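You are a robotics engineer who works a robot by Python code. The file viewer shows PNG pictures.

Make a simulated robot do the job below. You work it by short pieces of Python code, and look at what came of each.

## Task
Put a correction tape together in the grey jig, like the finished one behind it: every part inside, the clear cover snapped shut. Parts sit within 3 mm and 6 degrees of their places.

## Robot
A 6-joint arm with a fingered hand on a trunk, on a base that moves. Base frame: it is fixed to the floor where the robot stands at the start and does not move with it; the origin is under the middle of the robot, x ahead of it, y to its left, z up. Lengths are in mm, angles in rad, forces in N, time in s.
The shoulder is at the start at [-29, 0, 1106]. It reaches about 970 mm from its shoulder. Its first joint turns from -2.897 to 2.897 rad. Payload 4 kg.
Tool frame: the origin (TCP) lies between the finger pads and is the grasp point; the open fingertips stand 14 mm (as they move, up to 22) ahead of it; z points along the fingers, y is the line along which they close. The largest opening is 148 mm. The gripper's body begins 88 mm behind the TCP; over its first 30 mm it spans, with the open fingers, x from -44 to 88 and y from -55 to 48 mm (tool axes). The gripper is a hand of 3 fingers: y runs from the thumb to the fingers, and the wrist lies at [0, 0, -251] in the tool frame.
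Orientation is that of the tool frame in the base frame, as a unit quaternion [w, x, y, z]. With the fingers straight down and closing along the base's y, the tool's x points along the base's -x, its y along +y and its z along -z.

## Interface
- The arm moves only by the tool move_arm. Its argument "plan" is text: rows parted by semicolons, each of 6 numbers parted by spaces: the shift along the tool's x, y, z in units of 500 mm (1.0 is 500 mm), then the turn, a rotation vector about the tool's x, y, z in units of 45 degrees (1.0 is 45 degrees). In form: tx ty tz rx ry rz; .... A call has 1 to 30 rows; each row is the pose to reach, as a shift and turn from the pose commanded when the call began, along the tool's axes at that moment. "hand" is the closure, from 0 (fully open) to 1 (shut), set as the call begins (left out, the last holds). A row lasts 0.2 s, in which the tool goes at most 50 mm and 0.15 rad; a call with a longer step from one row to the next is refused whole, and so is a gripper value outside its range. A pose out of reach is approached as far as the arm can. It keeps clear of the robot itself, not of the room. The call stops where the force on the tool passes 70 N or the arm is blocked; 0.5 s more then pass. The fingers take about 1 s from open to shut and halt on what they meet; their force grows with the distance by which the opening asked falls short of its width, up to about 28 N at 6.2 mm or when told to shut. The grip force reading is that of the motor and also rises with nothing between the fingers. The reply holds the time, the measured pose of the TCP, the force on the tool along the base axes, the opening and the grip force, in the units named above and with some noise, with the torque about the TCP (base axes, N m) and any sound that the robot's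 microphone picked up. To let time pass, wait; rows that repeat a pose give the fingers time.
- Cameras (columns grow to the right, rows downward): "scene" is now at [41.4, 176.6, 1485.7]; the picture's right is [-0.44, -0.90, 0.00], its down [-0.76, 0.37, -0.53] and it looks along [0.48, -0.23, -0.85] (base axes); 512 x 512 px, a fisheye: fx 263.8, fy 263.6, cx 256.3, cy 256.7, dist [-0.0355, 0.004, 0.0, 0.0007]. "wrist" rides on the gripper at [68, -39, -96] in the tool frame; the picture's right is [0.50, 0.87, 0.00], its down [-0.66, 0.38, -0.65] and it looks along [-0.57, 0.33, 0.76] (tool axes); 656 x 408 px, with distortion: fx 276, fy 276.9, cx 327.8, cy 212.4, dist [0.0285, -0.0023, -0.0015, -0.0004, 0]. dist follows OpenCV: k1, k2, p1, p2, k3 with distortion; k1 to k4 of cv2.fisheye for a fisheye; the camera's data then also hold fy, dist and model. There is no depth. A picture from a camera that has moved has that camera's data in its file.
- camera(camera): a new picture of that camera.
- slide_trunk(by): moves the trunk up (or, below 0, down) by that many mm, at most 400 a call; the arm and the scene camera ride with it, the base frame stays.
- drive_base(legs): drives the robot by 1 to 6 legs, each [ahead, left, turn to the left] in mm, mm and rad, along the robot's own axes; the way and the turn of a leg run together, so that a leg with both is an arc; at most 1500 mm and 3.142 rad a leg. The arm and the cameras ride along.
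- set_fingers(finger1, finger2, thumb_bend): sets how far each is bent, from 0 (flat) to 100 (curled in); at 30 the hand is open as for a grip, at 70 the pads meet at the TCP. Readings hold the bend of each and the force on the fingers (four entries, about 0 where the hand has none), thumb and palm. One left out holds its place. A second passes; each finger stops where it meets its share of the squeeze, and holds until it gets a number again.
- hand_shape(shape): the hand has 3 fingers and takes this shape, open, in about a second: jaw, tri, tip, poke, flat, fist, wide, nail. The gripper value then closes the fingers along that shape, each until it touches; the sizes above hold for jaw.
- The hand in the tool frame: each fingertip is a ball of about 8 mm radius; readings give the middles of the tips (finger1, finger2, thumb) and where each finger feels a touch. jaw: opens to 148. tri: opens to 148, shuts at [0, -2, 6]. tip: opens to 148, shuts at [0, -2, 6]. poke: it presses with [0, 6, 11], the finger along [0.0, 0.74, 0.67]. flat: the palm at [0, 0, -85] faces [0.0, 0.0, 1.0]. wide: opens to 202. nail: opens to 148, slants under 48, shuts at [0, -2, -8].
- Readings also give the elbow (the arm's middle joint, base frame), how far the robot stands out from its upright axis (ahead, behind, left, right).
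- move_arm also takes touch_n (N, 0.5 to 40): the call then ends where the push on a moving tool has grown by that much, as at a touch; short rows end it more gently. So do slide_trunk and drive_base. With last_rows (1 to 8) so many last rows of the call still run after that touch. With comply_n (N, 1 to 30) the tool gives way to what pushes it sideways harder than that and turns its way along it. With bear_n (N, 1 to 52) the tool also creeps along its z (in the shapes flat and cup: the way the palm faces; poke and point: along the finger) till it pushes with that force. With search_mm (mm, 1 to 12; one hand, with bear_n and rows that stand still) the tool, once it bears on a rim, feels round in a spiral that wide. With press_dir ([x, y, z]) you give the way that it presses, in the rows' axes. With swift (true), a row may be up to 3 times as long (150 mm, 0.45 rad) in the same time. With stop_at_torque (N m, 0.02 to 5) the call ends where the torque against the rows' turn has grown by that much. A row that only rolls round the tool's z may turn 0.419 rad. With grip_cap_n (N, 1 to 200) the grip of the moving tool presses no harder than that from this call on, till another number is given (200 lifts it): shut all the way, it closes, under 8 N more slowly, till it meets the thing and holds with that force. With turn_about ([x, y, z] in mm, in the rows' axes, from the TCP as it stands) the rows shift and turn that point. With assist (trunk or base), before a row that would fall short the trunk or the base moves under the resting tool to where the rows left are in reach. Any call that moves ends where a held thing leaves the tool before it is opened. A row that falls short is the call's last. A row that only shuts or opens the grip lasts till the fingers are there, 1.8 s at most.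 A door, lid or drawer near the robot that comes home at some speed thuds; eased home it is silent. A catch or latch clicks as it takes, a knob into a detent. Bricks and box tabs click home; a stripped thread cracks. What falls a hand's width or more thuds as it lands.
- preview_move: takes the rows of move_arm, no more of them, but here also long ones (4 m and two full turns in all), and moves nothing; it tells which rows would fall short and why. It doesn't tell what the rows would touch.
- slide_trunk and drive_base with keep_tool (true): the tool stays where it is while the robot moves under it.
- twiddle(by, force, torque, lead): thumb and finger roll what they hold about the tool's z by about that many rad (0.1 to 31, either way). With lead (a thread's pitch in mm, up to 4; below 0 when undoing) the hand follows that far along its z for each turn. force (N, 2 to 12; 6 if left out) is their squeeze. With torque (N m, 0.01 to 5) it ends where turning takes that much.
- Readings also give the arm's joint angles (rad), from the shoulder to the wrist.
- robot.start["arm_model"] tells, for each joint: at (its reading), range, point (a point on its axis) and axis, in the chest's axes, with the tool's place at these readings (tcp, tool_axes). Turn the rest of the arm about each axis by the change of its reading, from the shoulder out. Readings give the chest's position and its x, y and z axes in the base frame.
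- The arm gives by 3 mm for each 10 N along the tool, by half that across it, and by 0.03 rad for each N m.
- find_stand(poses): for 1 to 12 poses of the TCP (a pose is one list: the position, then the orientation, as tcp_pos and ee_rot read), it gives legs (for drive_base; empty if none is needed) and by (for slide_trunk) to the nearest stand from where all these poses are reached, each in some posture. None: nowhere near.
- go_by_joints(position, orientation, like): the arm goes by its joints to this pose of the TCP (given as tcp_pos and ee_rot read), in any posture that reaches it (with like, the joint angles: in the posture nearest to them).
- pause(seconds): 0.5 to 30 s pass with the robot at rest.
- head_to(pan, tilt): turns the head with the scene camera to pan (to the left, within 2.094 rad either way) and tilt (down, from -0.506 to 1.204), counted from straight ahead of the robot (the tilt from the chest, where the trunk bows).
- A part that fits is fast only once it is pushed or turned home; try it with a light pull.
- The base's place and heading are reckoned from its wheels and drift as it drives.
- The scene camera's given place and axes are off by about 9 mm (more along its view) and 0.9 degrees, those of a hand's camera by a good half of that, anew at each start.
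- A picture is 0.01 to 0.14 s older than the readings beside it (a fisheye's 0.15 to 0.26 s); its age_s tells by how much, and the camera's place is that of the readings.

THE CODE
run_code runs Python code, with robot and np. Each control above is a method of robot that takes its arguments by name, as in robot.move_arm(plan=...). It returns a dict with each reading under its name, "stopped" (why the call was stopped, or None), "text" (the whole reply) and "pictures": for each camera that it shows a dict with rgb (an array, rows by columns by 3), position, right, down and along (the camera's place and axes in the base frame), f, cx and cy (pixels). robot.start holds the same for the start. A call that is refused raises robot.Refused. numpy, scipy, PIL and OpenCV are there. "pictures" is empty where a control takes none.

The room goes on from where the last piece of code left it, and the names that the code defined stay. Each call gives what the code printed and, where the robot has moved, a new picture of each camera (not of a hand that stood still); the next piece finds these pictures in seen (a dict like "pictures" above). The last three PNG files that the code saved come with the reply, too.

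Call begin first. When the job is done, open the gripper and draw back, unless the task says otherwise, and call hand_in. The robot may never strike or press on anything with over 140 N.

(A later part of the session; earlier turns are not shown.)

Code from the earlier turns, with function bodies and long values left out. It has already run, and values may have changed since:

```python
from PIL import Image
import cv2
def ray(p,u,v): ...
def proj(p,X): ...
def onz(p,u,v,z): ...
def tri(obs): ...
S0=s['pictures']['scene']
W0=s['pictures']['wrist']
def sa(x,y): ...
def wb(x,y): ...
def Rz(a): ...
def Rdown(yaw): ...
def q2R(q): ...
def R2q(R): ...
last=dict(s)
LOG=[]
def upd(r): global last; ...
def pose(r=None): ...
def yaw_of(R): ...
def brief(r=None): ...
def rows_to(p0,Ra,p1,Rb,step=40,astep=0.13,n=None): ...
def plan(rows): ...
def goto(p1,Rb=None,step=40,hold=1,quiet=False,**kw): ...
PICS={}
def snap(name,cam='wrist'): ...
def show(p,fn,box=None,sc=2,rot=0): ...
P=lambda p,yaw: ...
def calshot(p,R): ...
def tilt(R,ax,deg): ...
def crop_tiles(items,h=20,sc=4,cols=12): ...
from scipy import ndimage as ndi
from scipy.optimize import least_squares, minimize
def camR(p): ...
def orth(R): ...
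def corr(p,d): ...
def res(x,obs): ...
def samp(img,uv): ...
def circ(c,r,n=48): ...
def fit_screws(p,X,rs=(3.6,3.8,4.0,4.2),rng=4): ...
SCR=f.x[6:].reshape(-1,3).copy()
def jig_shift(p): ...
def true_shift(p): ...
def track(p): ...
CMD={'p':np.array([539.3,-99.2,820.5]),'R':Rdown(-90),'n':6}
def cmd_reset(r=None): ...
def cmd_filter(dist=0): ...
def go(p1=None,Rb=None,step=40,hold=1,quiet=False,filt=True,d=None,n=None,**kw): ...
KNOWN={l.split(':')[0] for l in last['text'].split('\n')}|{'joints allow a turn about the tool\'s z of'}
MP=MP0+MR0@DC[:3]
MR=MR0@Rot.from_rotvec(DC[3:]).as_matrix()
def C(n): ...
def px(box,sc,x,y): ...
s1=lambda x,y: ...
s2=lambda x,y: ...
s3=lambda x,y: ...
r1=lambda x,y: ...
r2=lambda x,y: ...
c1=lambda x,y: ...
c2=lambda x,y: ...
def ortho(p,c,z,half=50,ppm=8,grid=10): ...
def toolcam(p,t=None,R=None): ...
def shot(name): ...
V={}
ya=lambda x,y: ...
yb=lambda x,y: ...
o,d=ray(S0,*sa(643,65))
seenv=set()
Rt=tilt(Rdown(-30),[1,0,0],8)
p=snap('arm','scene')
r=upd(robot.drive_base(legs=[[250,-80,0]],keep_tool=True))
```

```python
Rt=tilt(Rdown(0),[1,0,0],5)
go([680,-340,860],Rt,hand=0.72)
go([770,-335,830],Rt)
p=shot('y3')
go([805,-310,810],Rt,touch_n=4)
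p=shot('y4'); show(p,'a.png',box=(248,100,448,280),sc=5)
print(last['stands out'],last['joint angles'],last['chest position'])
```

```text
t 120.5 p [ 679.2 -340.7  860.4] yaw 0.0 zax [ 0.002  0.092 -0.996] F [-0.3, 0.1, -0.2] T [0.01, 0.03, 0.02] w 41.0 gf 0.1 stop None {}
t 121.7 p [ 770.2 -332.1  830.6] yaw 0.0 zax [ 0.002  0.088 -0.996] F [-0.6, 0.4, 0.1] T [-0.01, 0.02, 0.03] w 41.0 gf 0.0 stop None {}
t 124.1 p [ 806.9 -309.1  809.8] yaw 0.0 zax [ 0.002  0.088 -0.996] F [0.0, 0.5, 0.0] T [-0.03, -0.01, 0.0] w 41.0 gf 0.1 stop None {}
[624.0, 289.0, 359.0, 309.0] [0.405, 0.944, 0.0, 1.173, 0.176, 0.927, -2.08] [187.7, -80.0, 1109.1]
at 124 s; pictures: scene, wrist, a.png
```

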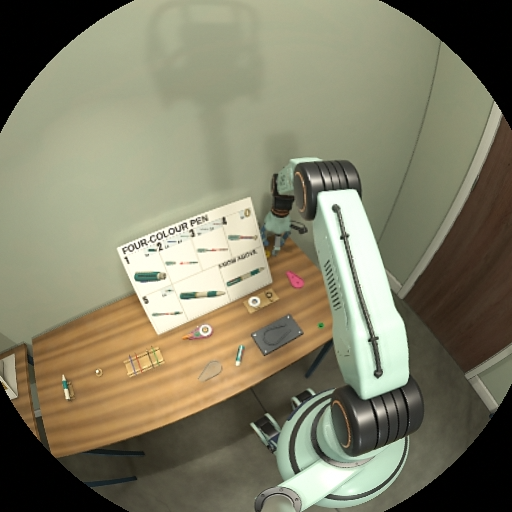

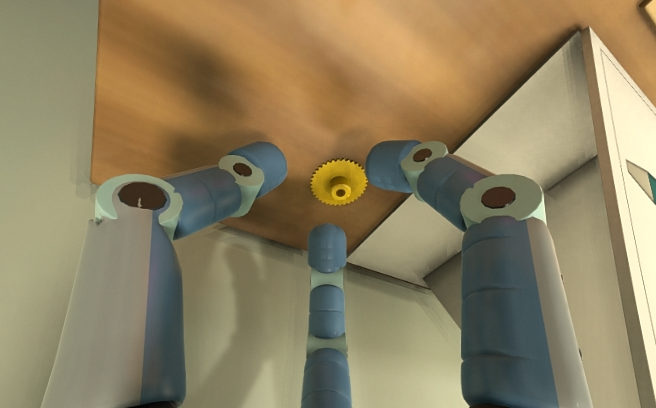

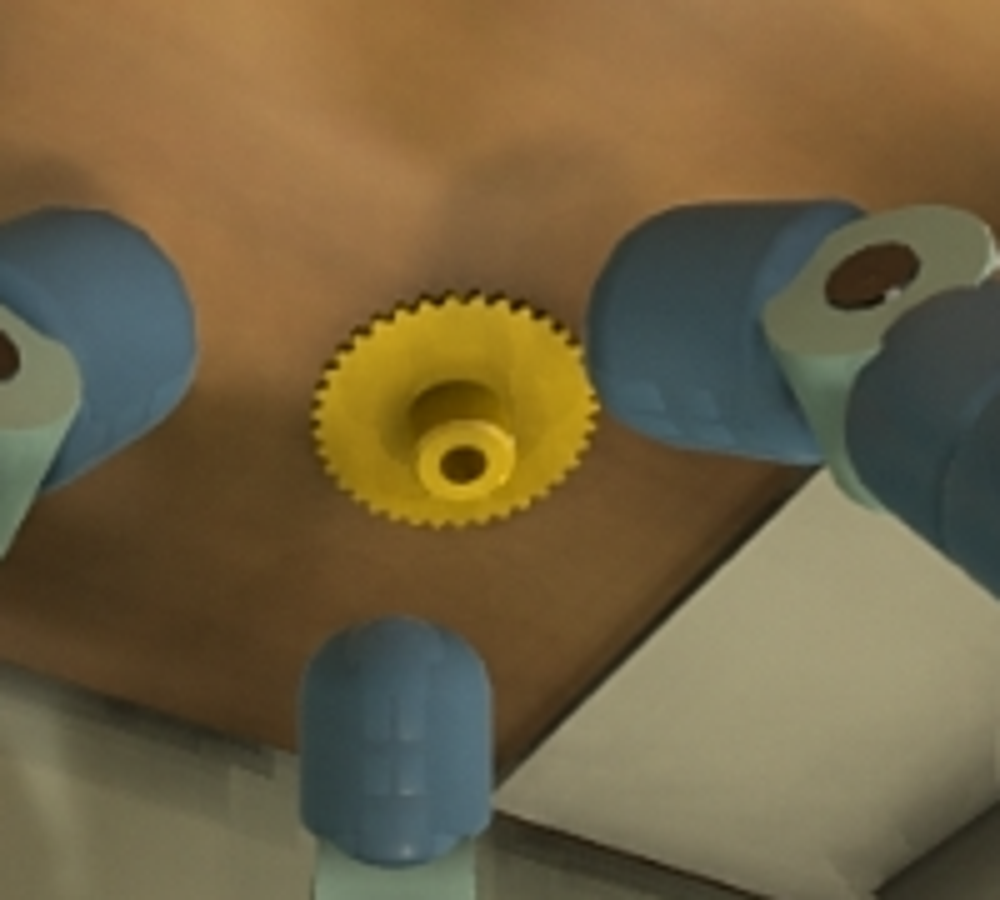

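```python
def overlay(p,curves,fn=None,box=None,sc=5,c=None,h=(90,80),cols=None):
    if box is None:
        u,v=proj(p,c)[0]; box=(int(u-h[0]),int(v-h[1]),int(u+h[0]),int(v+h[1]))
    im=np.array(Image.fromarray(p['rgb']).crop(box).resize(((box[2]-box[0])*sc,(box[3]-box[1])*sc),Image.BICUBIC))
    for i,cv_ in enumerate(curves):
        uv=(proj(p,cv_)+.5-np.array(box[:2]))*sc-.5
        col=(cols[i] if cols else [(0,0,255),(0,255,255),(255,0,0),(255,255,255),(0,0,0)][i%5])
        for a in uv: cv2.circle(im,(int(round(a[0]*16)),int(round(a[1]*16))),14,col,-1,cv2.LINE_AA,4)
    if fn: Image.fromarray(im).save(fn); print(fn,'box',box,'sc',sc)
    return im
def vert(p,uv0,z0,uv1):
    b=onz(p,*uv0,z0); o=least_squares(lambda z:(proj(p,[b[0],b[1],z[0]])[0]-uv1),[z0+10]); return b,o.x[0],o.fun
def lab(p,sig=0.6):
    a=cv2.cvtColor(p['rgb'],cv2.COLOR_RGB2LAB).astype(float); return [ndi.gaussian_filter(a[...,i],sig) for i in range(3)]
def edge_score(p,L,pts,tan,w=(1,1.5,1.5),d=0.8):
    uv=proj(p,pts); t=proj(p,pts+0.1*tan)-uv; t/=np.linalg.norm(t,axis=1)[:,None]+1e-9; nr=np.c_[-t[:,1],t[:,0]]
    g=sum((wi*(samp(c,uv+d*nr)-samp(c,uv-d*nr)))**2 for wi,c in zip(w,L))
    return np.mean(g**0.25)
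def circ_t(c,r,n=48,a0=0,a1=360):
    a=np.radians(np.linspace(a0,a1,n,endpoint=False)); return np.array(c)+np.c_[r*np.cos(a),r*np.sin(a),0*a], np.c_[-np.sin(a),np.cos(a),0*a]
def fit_circle(p,c,r,fit_r=True,rng=1.5,L=None,**kw):
    L=L or lab(p); c=np.array(c,float)
    def sc(x): return -edge_score(p,L,*circ_t([x[0],x[1],c[2]],x[2] if fit_r else r,**kw))
    G=[(c[0]+a,c[1]+b,r) for a in np.arange(-rng,rng+.01,.4) for b in np.arange(-rng,rng+.01,.4)]
    x0=np.array(min(G,key=sc))
    o=minimize(sc,x0,method='Nelder-Mead',options=dict(initial_simplex=np.vstack([x0,x0+.25*np.eye(3)]),xatol=.01,fatol=1e-3))
    return np.array([o.x[0],o.x[1],c[2]]),(o.x[2] if fit_r else r),-o.fun
p=V['y4']
b,zt,e=vert(p,px((248,100),5,457,413),762.2,px((248,100),5,465,461)); print(b,zt,e)
c1_,r1_,_=fit_circle(p,[b[0],b[1],zt],6.2); c2_,r2_,_=fit_circle(p,[b[0],b[1],zt],2.8); print(c1_,r1_,c2_,r2_)
overlay(p,[circ(c1_,r1_),circ(c2_,r2_,24),circ(b,19,80),circ(b,6.2)],'a.png',c=b,h=(50,45),sc=10)
p=V['y3']; overlay(p,[circ(c1_,r1_,16),circ(b,19,40)],'b.png',c=b,h=(50,45),sc=10)
```

```text
[ 822.848 -286.914  762.2  ] 771.8640865156747 [ 0.085 -0.015]
[ 822.734 -286.782  771.864] 6.174650244759015 [ 823.524 -286.754  771.864] 2.875729901728964
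a.png box (288, 137, 388, 227) sc 10
b.png box (288, 164, 388, 254) sc 10
at 124 s; pictures: a.png, b.png
```

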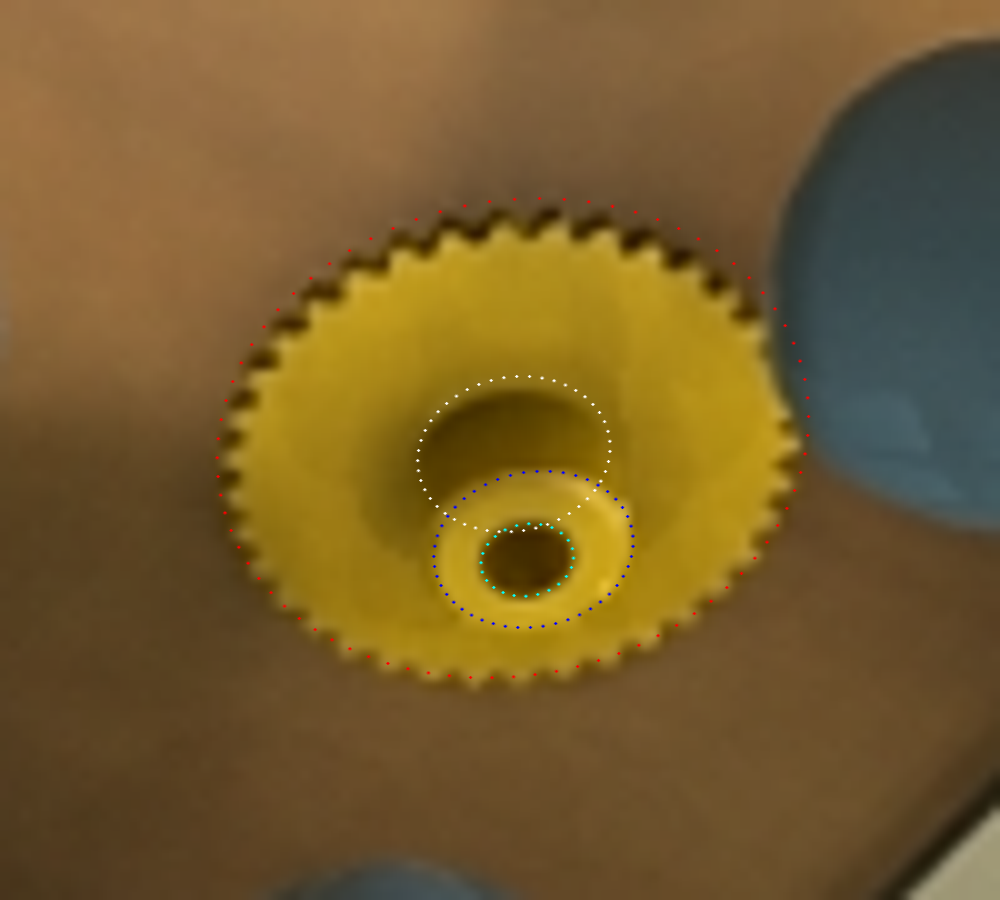

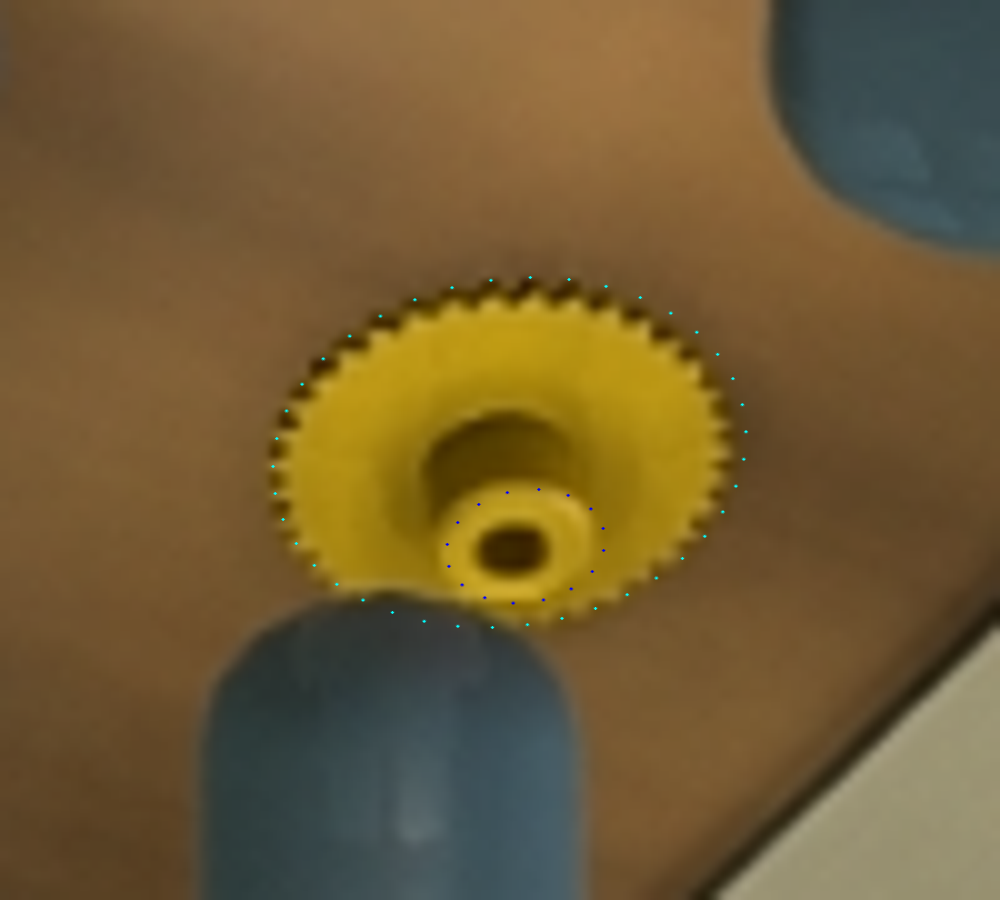

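```python
def TC(p):
    q=dict(p); q['position']=MP; q['right'],q['down'],q['along']=MR.T; return q
def onplane(p,u,v,n,d0):
    o,d=ray(p,u,v); n=np.array(n,float); return o+d*(d0-o@n)/(d@n)
tc=TC(PICS['tip0.87'])
print('tip',onplane(tc,266,179,[1,0,0],8.5),onplane(tc,171,199,[1,0,0],10))
print('nail',onplane(tc,239,169,[1,0,0],8.5),onplane(tc,142,194,[1,0,0],10))
def sph(c,r,cam):
    d=np.array(c)-cam; D=np.linalg.norm(d); d/=D; a=np.cross(d,[0,0,1.]); a/=np.linalg.norm(a); b=np.cross(d,a); t=np.linspace(0,6.283,40)
    return np.array(c)-d*r*r/D+r*np.sqrt(1-r*r/D/D)*(np.outer(np.cos(t),a)+np.outer(np.sin(t),b))
ims=[]
for n in ['tip0.87','nail0.87']:
    p=TC(PICS[n]); ft=p['r']['fingertips']
    ims.append(overlay(p,[sph(c,8,MP) for c in ft]+[np.array([[0,0,z] for z in range(-10,21,5)],float)],box=(215,135,445,285),sc=5))
Image.fromarray(np.vstack(ims)).save('a.png')
```

```text
tip [  8.5   -29.784 -14.909] [ 10.    -50.958 -41.314]
nail [  8.5   -39.267 -15.948] [ 10.    -56.71  -43.052]
at 124 s; pictures: a.png
```

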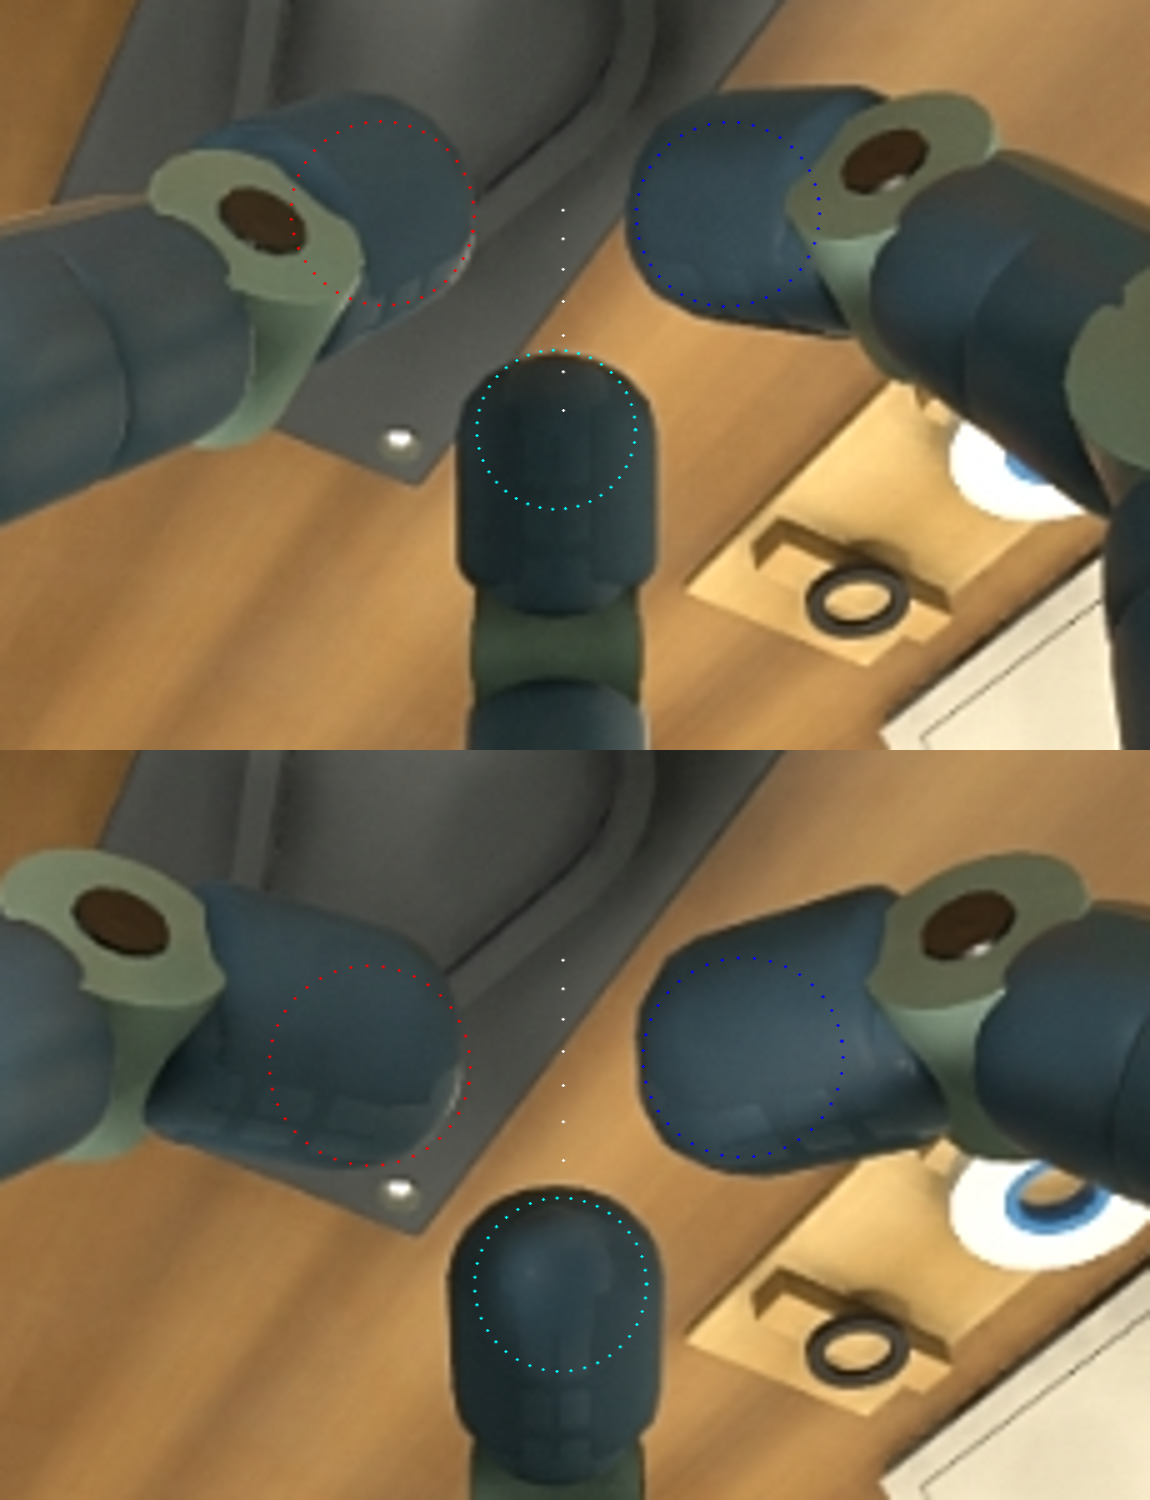

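```python
go([770,-335,830],Rt,quiet=True)
upd(robot.hand_shape(shape='nail'))
def H(w): return float(np.clip(1-w/146.,0,1))
go(hand=H(20),hold=5)
go([815,-300,800],Rt,touch_n=4)
go([823,-286.3,780],Rt,touch_n=3)
p=shot('y5'); 
overlay(p,[circ([823,-287,771],6.15,24),circ([823,-287,762.2],18.3,60)],'a.png',c=[823,-287,768],h=(70,60),sc=7)
print(last['stands out'],last['fingertips'])
```

```text
t 129.8 p [ 769.7 -335.9  829.8] yaw 0.0 zax [ 0.002  0.088 -0.996] F [0.3, -0.1, -0.3] T [0.0, 0.0, 0.01] w 20.3 gf 0.1 stop None {}
t 132.9 p [ 814.5 -300.3  800.8] yaw 0.0 zax [ 0.002  0.088 -0.996] F [-0.3, -0.5, 0.5] T [0.01, 0.02, -0.01] w 20.3 gf 0.1 stop None {}
t 134.4 p [ 822.6 -284.9  781.4] yaw 0.0 zax [-0.004  0.08  -0.997] F [0.0, 0.0, 0.7] T [-0.02, -0.03, 0.0] w 20.3 gf 0.2 stop None {}
a.png box (253, 123, 393, 243) sc 7
[642.0, 289.0, 359.0, 282.0] [[14.7, 8.7, -8.8], [-16.1, 9.1, -8.6], [0.3, -17.1, -8.4]]
at 134 s; pictures: scene, wrist, a.png
```

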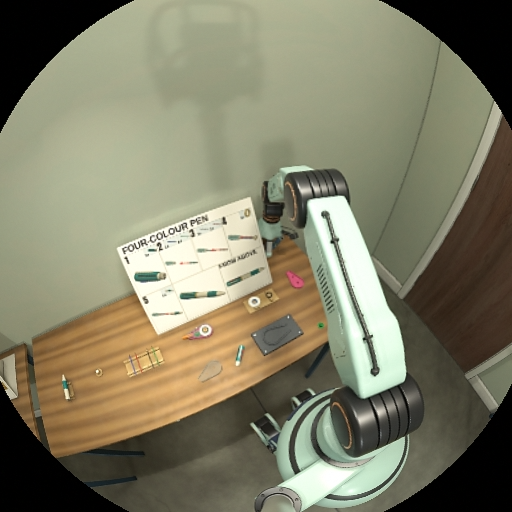

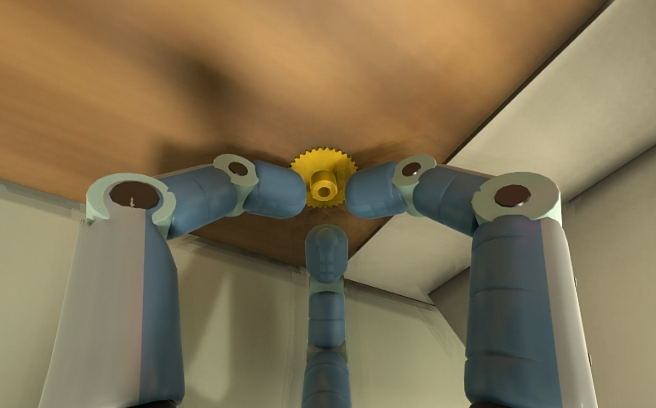

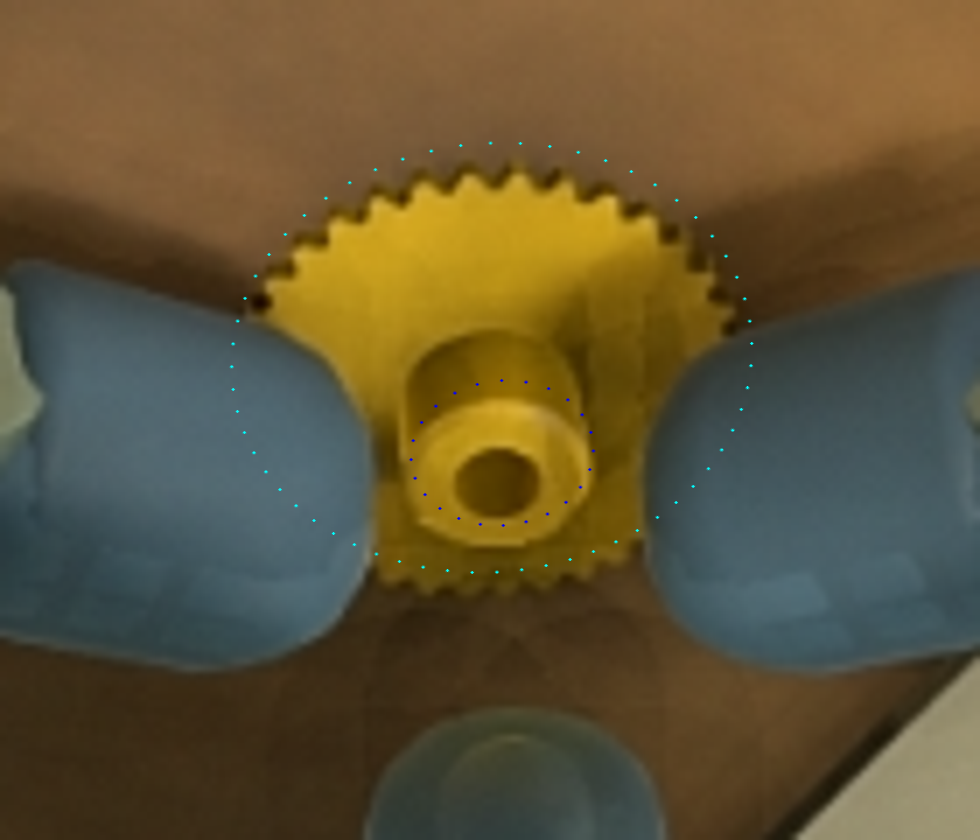

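```python
c,r_,_=fit_circle(p,[824.4,-286.4,771],2.9,rng=1); print(c,r_)
go([c[0],c[1]+0.7,770],Rt,touch_n=3,step=5)
r=go([c[0],c[1]+0.7,758],Rt,touch_n=2,step=1.5,hold=0)
print(r['text'])
p=shot('y6'); show(p,'a.png',box=(258,140,398,260),sc=7)
```

```text
[ 825.259 -286.061  771.   ] 2.9168246577847077
t 135.5 p [ 825.4 -285.4  770.4] yaw 0.0 zax [-0.004  0.08  -0.997] F [0.0, 0.5, -0.2] T [-0.03, 0.01, 0.02] w 20.3 gf 0.1 stop None {}
t 137.7 p [ 826.3 -285.8  762.6] yaw 0.0 zax [-0.004  0.08  -0.997] F [0.7, 0.1, 2.1] T [-0.07, 0.01, 0.04] w 20.3 gf 0.1 stop stopped in row 8: the force on the tool changed by as much as was asked; the commanded pose now lies on the row's line, as far along as the tool got {}
  >> ['touch: [-, -, [-0.2, -17.4, -1.5]]', "stopped in row 8: the force on the tool changed by as much as was asked; the commanded pose now lies on the row's line, as far along as the tool got"]
time_s: 137.7
tcp_pos: [826.3, -285.8, 762.6]
ee_rot: [-0.002, 0.0, 0.999, 0.04]
ft_force: [0.7, 0.1, 2.1]
torque: [-0.07, 0.01, 0.04]
gripper_width: 20.3
gripper_force: 0.1
shape: nail
bend: [70.0, 70.0, 58.0]
finger forces: [0.0, 0.1, 0.0, 0.1, 1.6, 0.0]
fingertips: [[14.7, 8.7, -8.8], [-16.1, 9.1, -8.6], [0.3, -17.1, -8.4]]
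touch: [-, -, [-0.2, -17.4, -1.5]]
joint angles: [0.353, 1.056, 0.0, 1.08, 0.161, 0.901, -2.021]
elbow: [557.4, -198.4, 1207.8]
joints allow a turn about the tool's z of: [4.887, -0.873]
trunk travel left (down, up): [-257.0, 60.0]
robot x, y, heading: [246.6, -78.1, -0.004]
stands out: [646.0, 289.0, 359.0, 281.0]
chest position: [187.7, -80.0, 1109.1]
chest axes: [[0.9889, 0.0007, -0.1486], [-0.0007, 1.0, 0.0], [0.1486, 0.0001, 0.9889]]
head pan, tilt: [-0.55, 0.85]
stopped in row 8: the force on the tool changed by as much as was asked; the commanded pose now lies on the row's line, as far along as the tool got
at 138 s; pictures: scene, wrist, a.png
```

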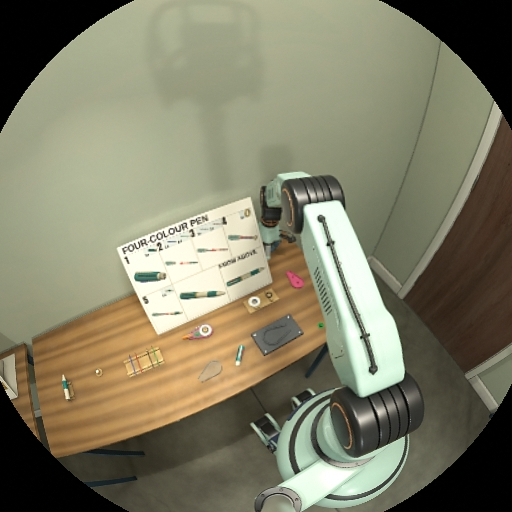

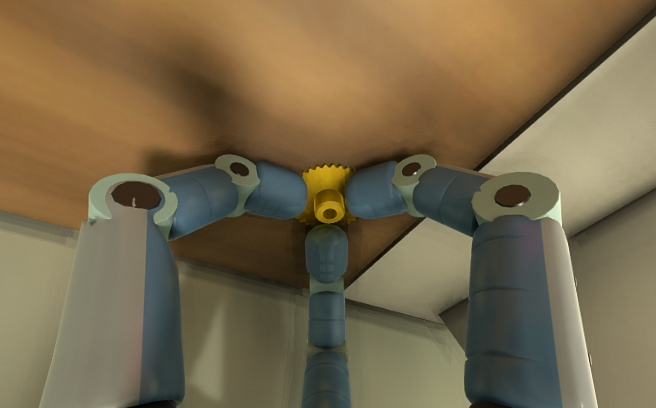

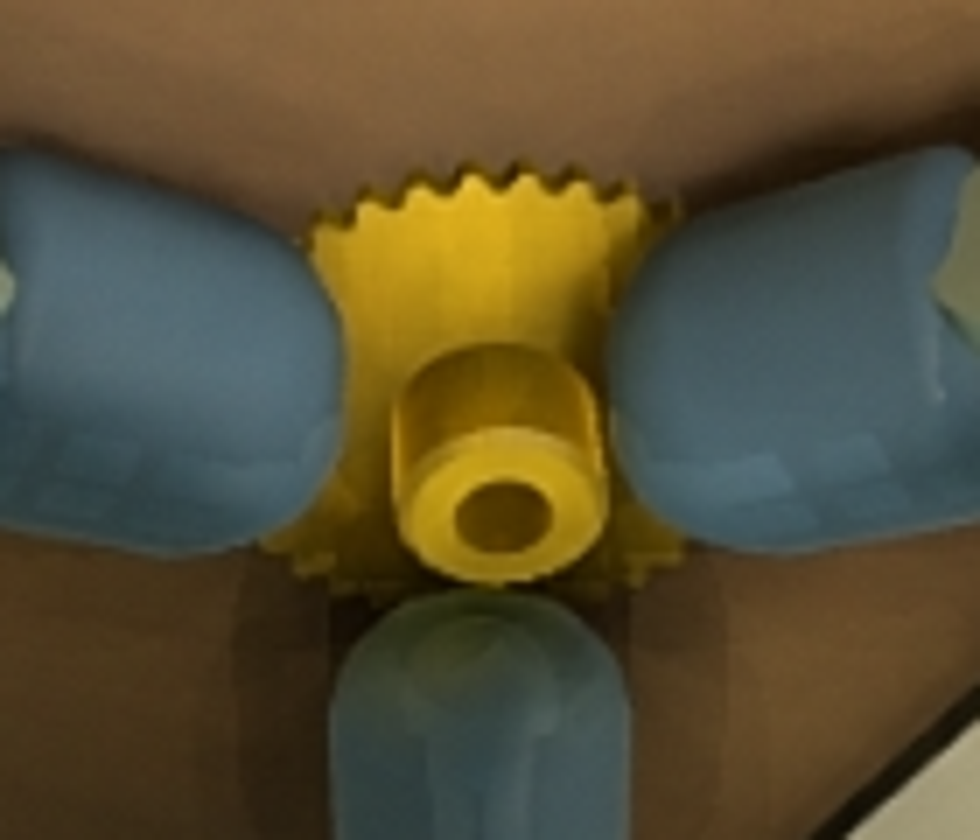

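```python
KNOWN|={'touch'}
def fing(r=None):
    r=r or last; print('  tips',r['fingertips'],'ff',r['finger forces'],'touch',r.get('touch'),'w',r['gripper_width'],'gf',r['gripper_force'])
Rt3=tilt(Rdown(0),[1,0,0],3.5)
go(None,Rt3,d=[0,0,-0.3],filt=False,touch_n=4); fing()
go(hand=1.0,grip_cap_n=5,hold=8,filt=False); fing()
p=shot('y7'); show(p,'a.png',box=(258,140,398,260),sc=7)
go(d=[0,-1,12],step=4); fing()
p=shot('y8'); show(p,'b.png',box=(258,140,398,260),sc=7)
```

```text
t 138.3 p [ 823.9 -284.5  762.6] yaw 0.1 zax [-0.002  0.06  -0.998] F [0.2, -0.4, 1.7] T [0.0, -0.01, 0.0] w 20.2 gf 0.0 stop None {}
  tips [[14.7, 8.7, -8.8], [-16.1, 9.1, -8.6], [0.3, -17.1, -8.4]] ff [0.0, 0.0, 0.0, 0.1, 2.2, 0.0] touch [None, None, [-0.7, -17.2, -0.8]] w 20.2 gf 0.0
t 140.4 p [ 825.5 -285.8  762. ] yaw 0.1 zax [-0.002  0.06  -0.998] F [0.6, 0.0, -0.9] T [0.01, 0.01, 0.0] w 8.7 gf 4.9 stop None {}
  tips [[12.0, 5.1, -8.2], [-10.4, 6.3, -7.2], [0.0, -11.2, -9.2]] ff [5.1, 4.8, 0.0, 0.1, 3.0, 0.0] touch [[6.7, 3.5, -8.0], [-5.6, 3.6, -8.1], [0.3, -3.6, -8.9]] w 8.7 gf 4.9
t 141.6 p [ 825.1 -286.1  774.7] yaw 0.1 zax [-0.002  0.06  -0.998] F [0.0, 0.0, -0.2] T [0.02, -0.01, 0.0] w 8.6 gf 4.6 stop None {}
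  tips [[12.0, 5.1, -8.2], [-10.4, 6.3, -7.2], [-0.2, -9.6, -9.8]] ff [5.3, 5.0, 0.0, 0.0, 2.8, 0.0] touch [[7.0, 3.5, -8.4], [-4.4, 4.3, -8.2], [0.7, -4.6, -8.5]] w 8.6 gf 4.6
at 142 s; pictures: scene, wrist, a.png, b.png
```

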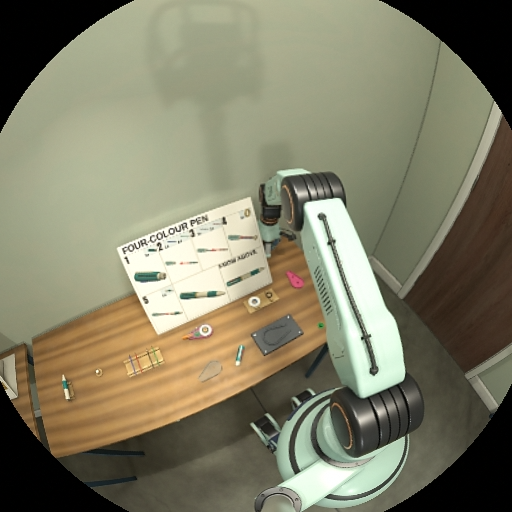

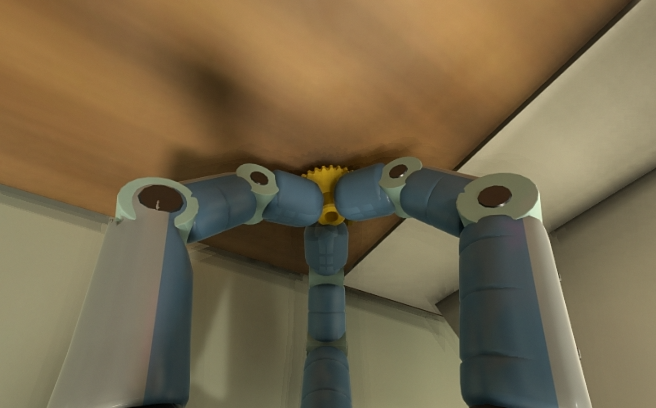

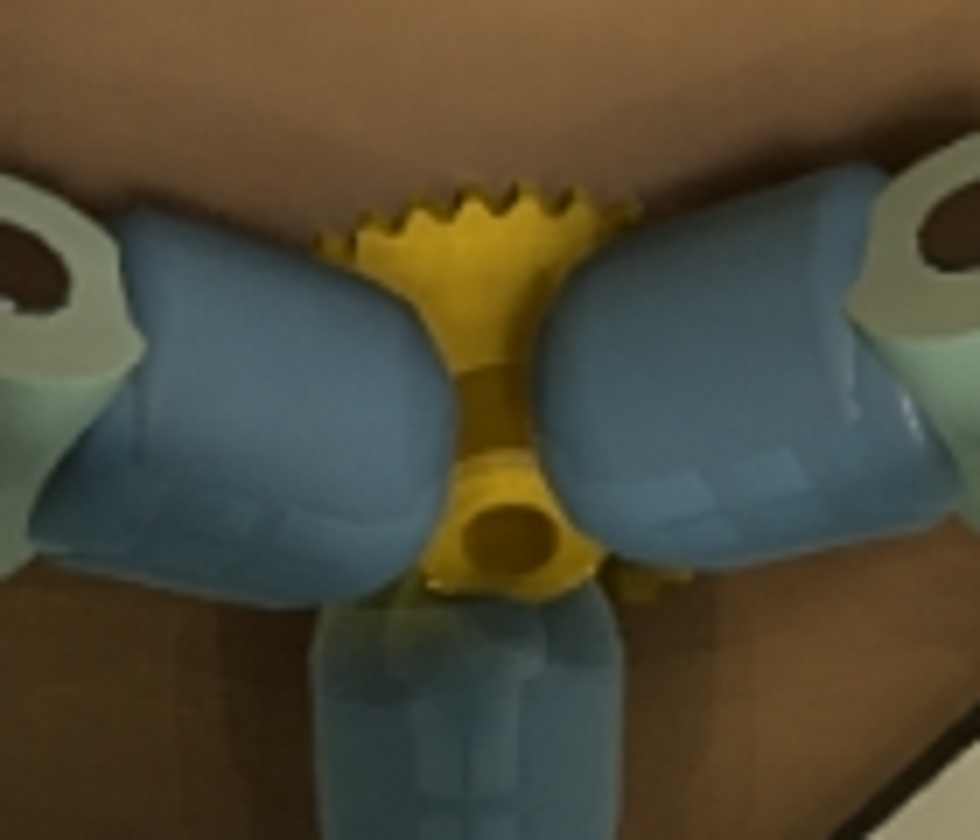

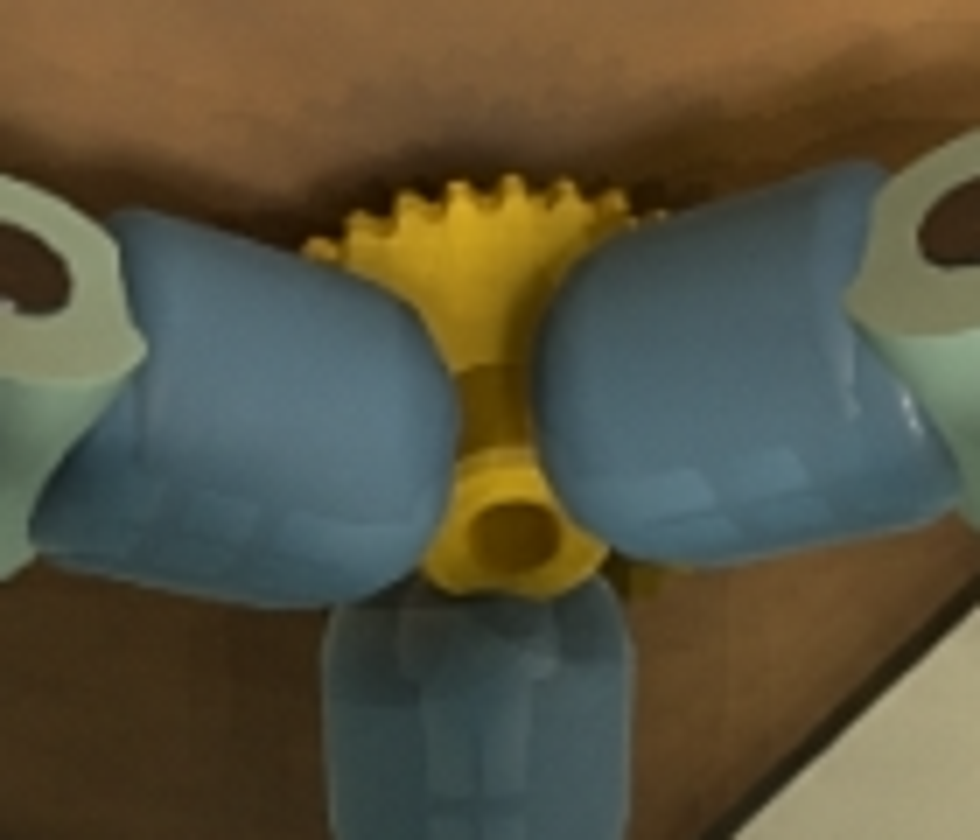

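```python
go([800,-320,800],step=15)
go([700,-330,820],step=25)
go([585,-280,800],0,step=25); fing()
p=shot('y9'); show(p,'a.png',box=(258,140,398,260),sc=7)
go([585,-280,770],touch_n=3,step=10)
go([585,-280,755],touch_n=2,step=1.5,hold=0); fing()
p=shot('y10'); show(p,'b.png',box=(258,140,398,260),sc=7)
```

```text
t 142.7 p [ 799.7 -319.8  799.7] yaw -0.1 zax [ 0.     0.06  -0.998] F [-0.3, -0.3, -0.5] T [0.03, 0.02, -0.02] w 8.6 gf 4.9 stop None {}
t 144.1 p [ 701.5 -329.5  818.7] yaw -0.1 zax [-0.002  0.058 -0.998] F [0.3, -0.2, 0.0] T [-0.02, -0.02, 0.01] w 8.6 gf 4.6 stop None {}
t 146.3 p [ 584.7 -279.1  799.2] yaw -0.1 zax [-0.004  0.002 -1.   ] F [0.2, 1.0, 1.2] T [0.03, 0.02, 0.01] w 0.1 gf 5.2 stop stopped in row 7: the held thing left the tool; the commanded pose is now the measured one {}
  >> ['stopped in row 7: the held thing left the tool; the commanded pose is now the measured one']
  tips [[7.8, 4.1, -7.2], [-6.8, 3.7, -6.5], [-0.1, -6.5, -7.4]] ff [0.0, 0.1, 0.1, 0.0, 0.0, 0.1] touch None w 0.1 gf 5.2
t 147.8 p [ 586.9 -280.8  768.8] yaw -0.1 zax [-0.004  0.002 -1.   ] F [-0.1, 0.2, 0.9] T [-0.02, -0.03, 0.0] w 0.1 gf 5.0 stop None {}
t 149.8 p [ 584.5 -280.7  762.8] yaw -0.1 zax [-0.004  0.002 -1.   ] F [-0.2, -0.4, 0.9] T [0.01, 0.02, 0.04] w 0.1 gf 5.2 stop stopped in row 7: the force on the tool changed by as much as was asked; the commanded pose now lies on the row's line, as far along as the tool got {}
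  >> ["stopped in row 7: the force on the tool changed by as much as was asked; the commanded pose now lies on the row's line, as far along as the tool got"]
  tips [[6.3, 3.8, -8.5], [-6.8, 3.7, -6.5], [-0.1, -6.5, -7.4]] ff [0.0, 0.0, 0.0, 0.0, 0.0, 0.0] touch None w 0.1 gf 5.2
at 150 s; pictures: scene, wrist, a.png, b.png
```

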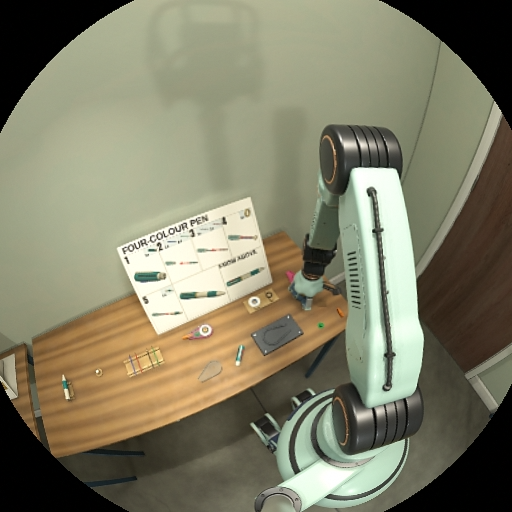

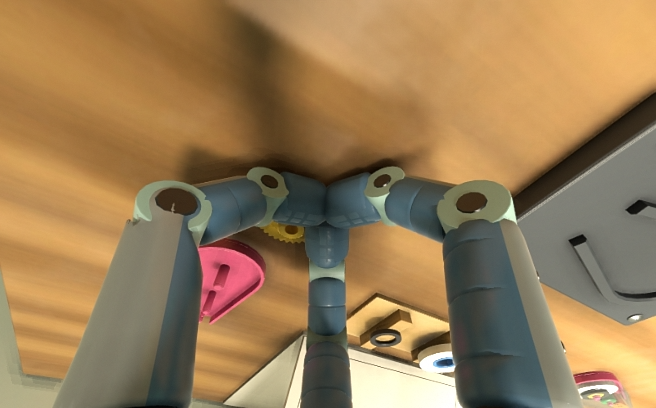

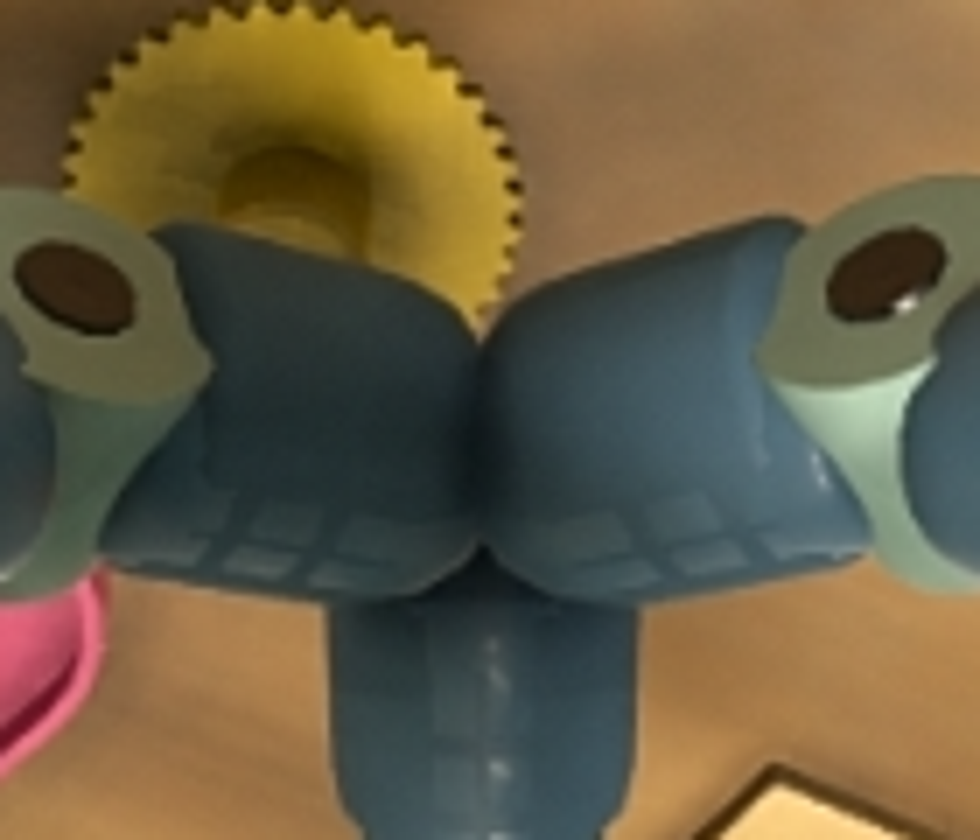

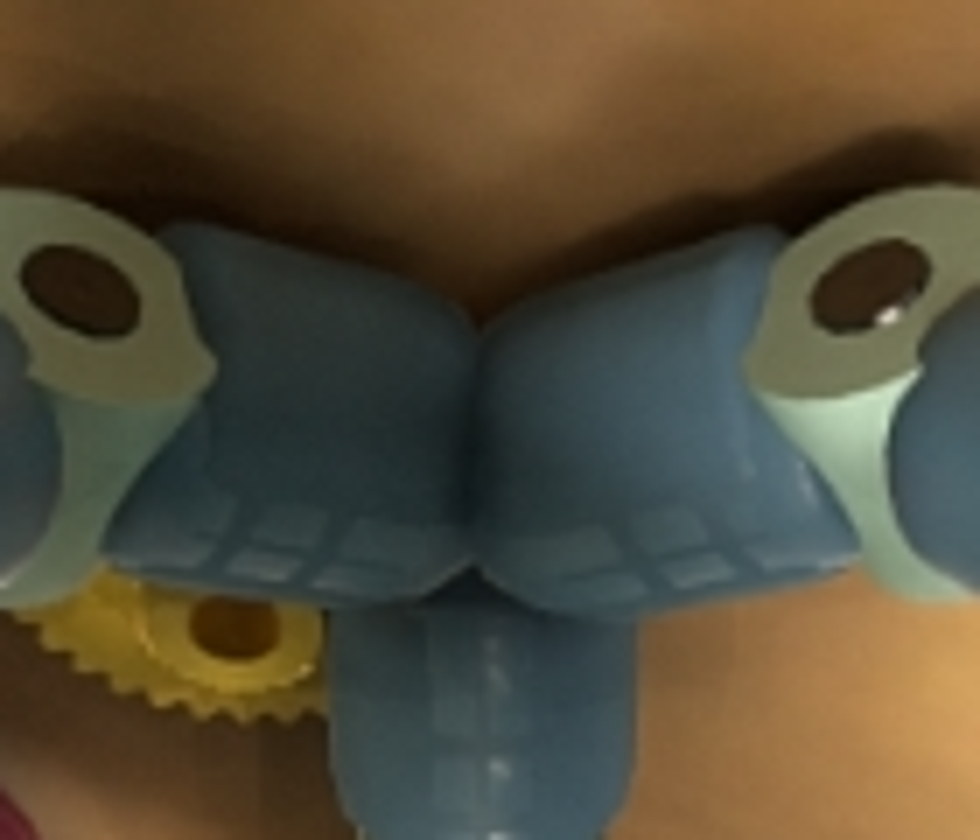

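```python
_go=go
class Halt(Exception): pass
def go(*a,expect=False,**k):
    r=_go(*a,**k)
    if r['stopped'] and (not expect or 'left the tool' in r['stopped']): raise Halt(r['stopped'])
    return r
go([585,-280,800],0,step=10)
go(hand=0.55,hold=6)
p=shot('y11'); show(p,'a.png',box=(228,90,428,290),sc=5)
```

```text
t 150.9 p [ 584.7 -277.5  801.3] yaw -0.1 zax [-0.002  0.002 -1.   ] F [0.9, 0.2, 0.4] T [0.03, -0.03, 0.0] w 0.1 gf 4.6 stop None {}
t 153.3 p [ 584.6 -277.5  801. ] yaw -0.1 zax [-0.004  0.002 -1.   ] F [0.0, -0.2, 0.3] T [-0.02, 0.0, 0.0] w 66.8 gf 0.0 stop None {}
at 153 s; pictures: scene, wrist, a.png
```

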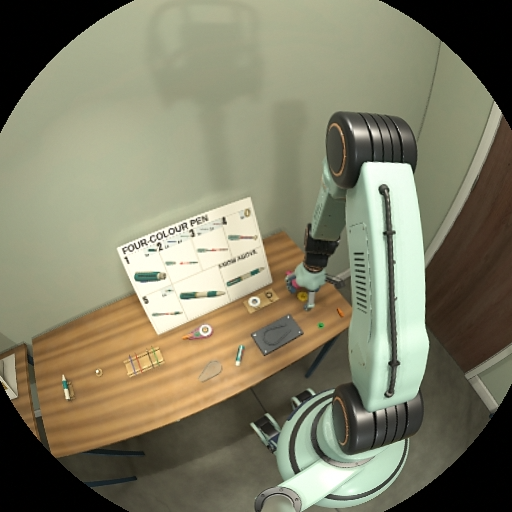

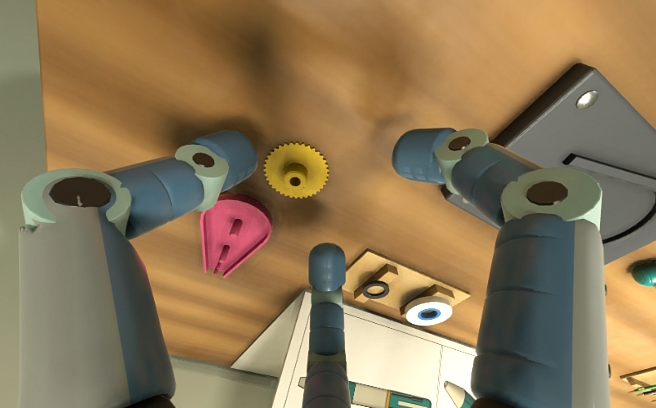

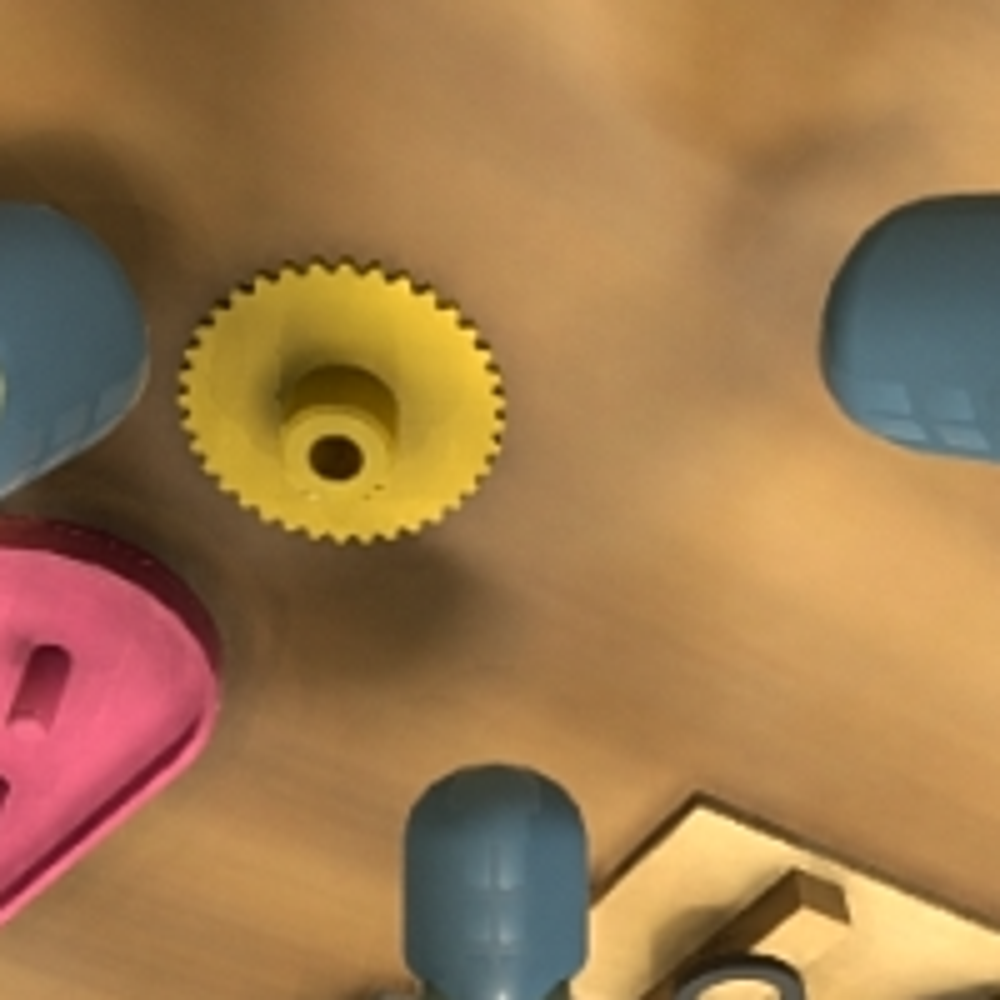

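```python
go([585,-260,860],0)
r=upd(robot.drive_base(legs=[[-150,-35,0]],keep_tool=True)); brief(); print(r['robot x, y, heading'],r['joint angles'])
cmd_reset()
upd(robot.head_to(pan=-0.5,tilt=0.95))
upd(robot.hand_shape(shape='tip'))
JV=[]
for i,(pp,yaw) in enumerate([((535,-110,830),-90),((535,-90,815),-120),((535,-135,815),-180),((560,-135,820),-215),((515,-135,815),-30),((525,-160,815),20)]):
    go(pp,yaw,hand=0,hold=2,quiet=True); shot('j%d'%i); JV.append('j%d'%i)
print(last['joint angles'],CMD)
ims=[cv2.resize(V[n]['rgb'],(492,306)) for n in JV]
Image.fromarray(np.vstack([np.hstack(ims[i*3:i*3+3]) for i in range(2)])).save('a.png')
for n in JV:
    o=fit_screws(V[n],SCR,rs=(3.7,),rng=12)
    print(n,[ (j,np.round(onz(V[n],*c,773)-SCR[j],1)[:2].tolist()) for j,c,_,_ in o])
```

```text
t 154.3 p [ 583.6 -260.8  859.2] yaw 0.0 zax [ 0.    -0.004 -1.   ] F [0.0, 0.0, -0.4] T [-0.04, -0.01, 0.0] w 66.8 gf 0.1 stop None {}
t 157.9 p [ 582.4 -258.4  859.5] yaw 0.0 zax [ 0.    -0.002 -1.   ] F [-0.4, -0.3, 0.1] T [0.04, 0.02, 0.0] w 66.8 gf 0.1 stop None {}
[91.9, -114.8, 0.001] [0.279, 0.618, 0.0, 1.682, 0.063, 0.698, -1.895]
!! off by [29.6 -1.5  3. ]
  >> ['out of reach, approached as far as the arm can: row 8 (row 8: joint 6 at its end (1 is at the shoulder); short by 2.0 mm and 0.07 rad)']
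!! off by [37.8 44.4  3.1]
[0.016, 0.623, 0.0, 1.836, 0.047, 0.536, 2.201] {'p': array([ 525., -160.,  815.]), 'R': array([[-0.94 , -0.342,  0.   ],
       [-0.342,  0.94 , -0.   ],
       [-0.   ,  0.   , -1.   ]]), 'n': 5}
j0 [(0, [-2.9, 0.1]), (1, [-3.1, -0.0]), (2, [-3.2, 0.4]), (3, [-2.9, 0.4])]
j1 [(0, [-2.6, 1.0]), (1, [-2.5, 1.3]), (2, [-3.1, 1.6]), (3, [-2.1, 2.2])]
j2 [(0, [-3.1, 1.6]), (1, [-2.7, 1.1]), (2, [-2.6, 1.4]), (3, [-3.1, 1.2])]
j3 [(0, [-2.9, 2.1]), (1, [-3.0, 2.3]), (2, [-3.3, 1.3]), (3, [-3.6, 1.3])]
j4 [(0, [6.6, -4.6]), (1, [1.5, 8.7]), (2, [1.7, -2.4])]
j5 [(0, [-6.7, 6.7]), (1, [-6.3, 8.4])]
at 172 s; pictures: scene, wrist, a.png
```

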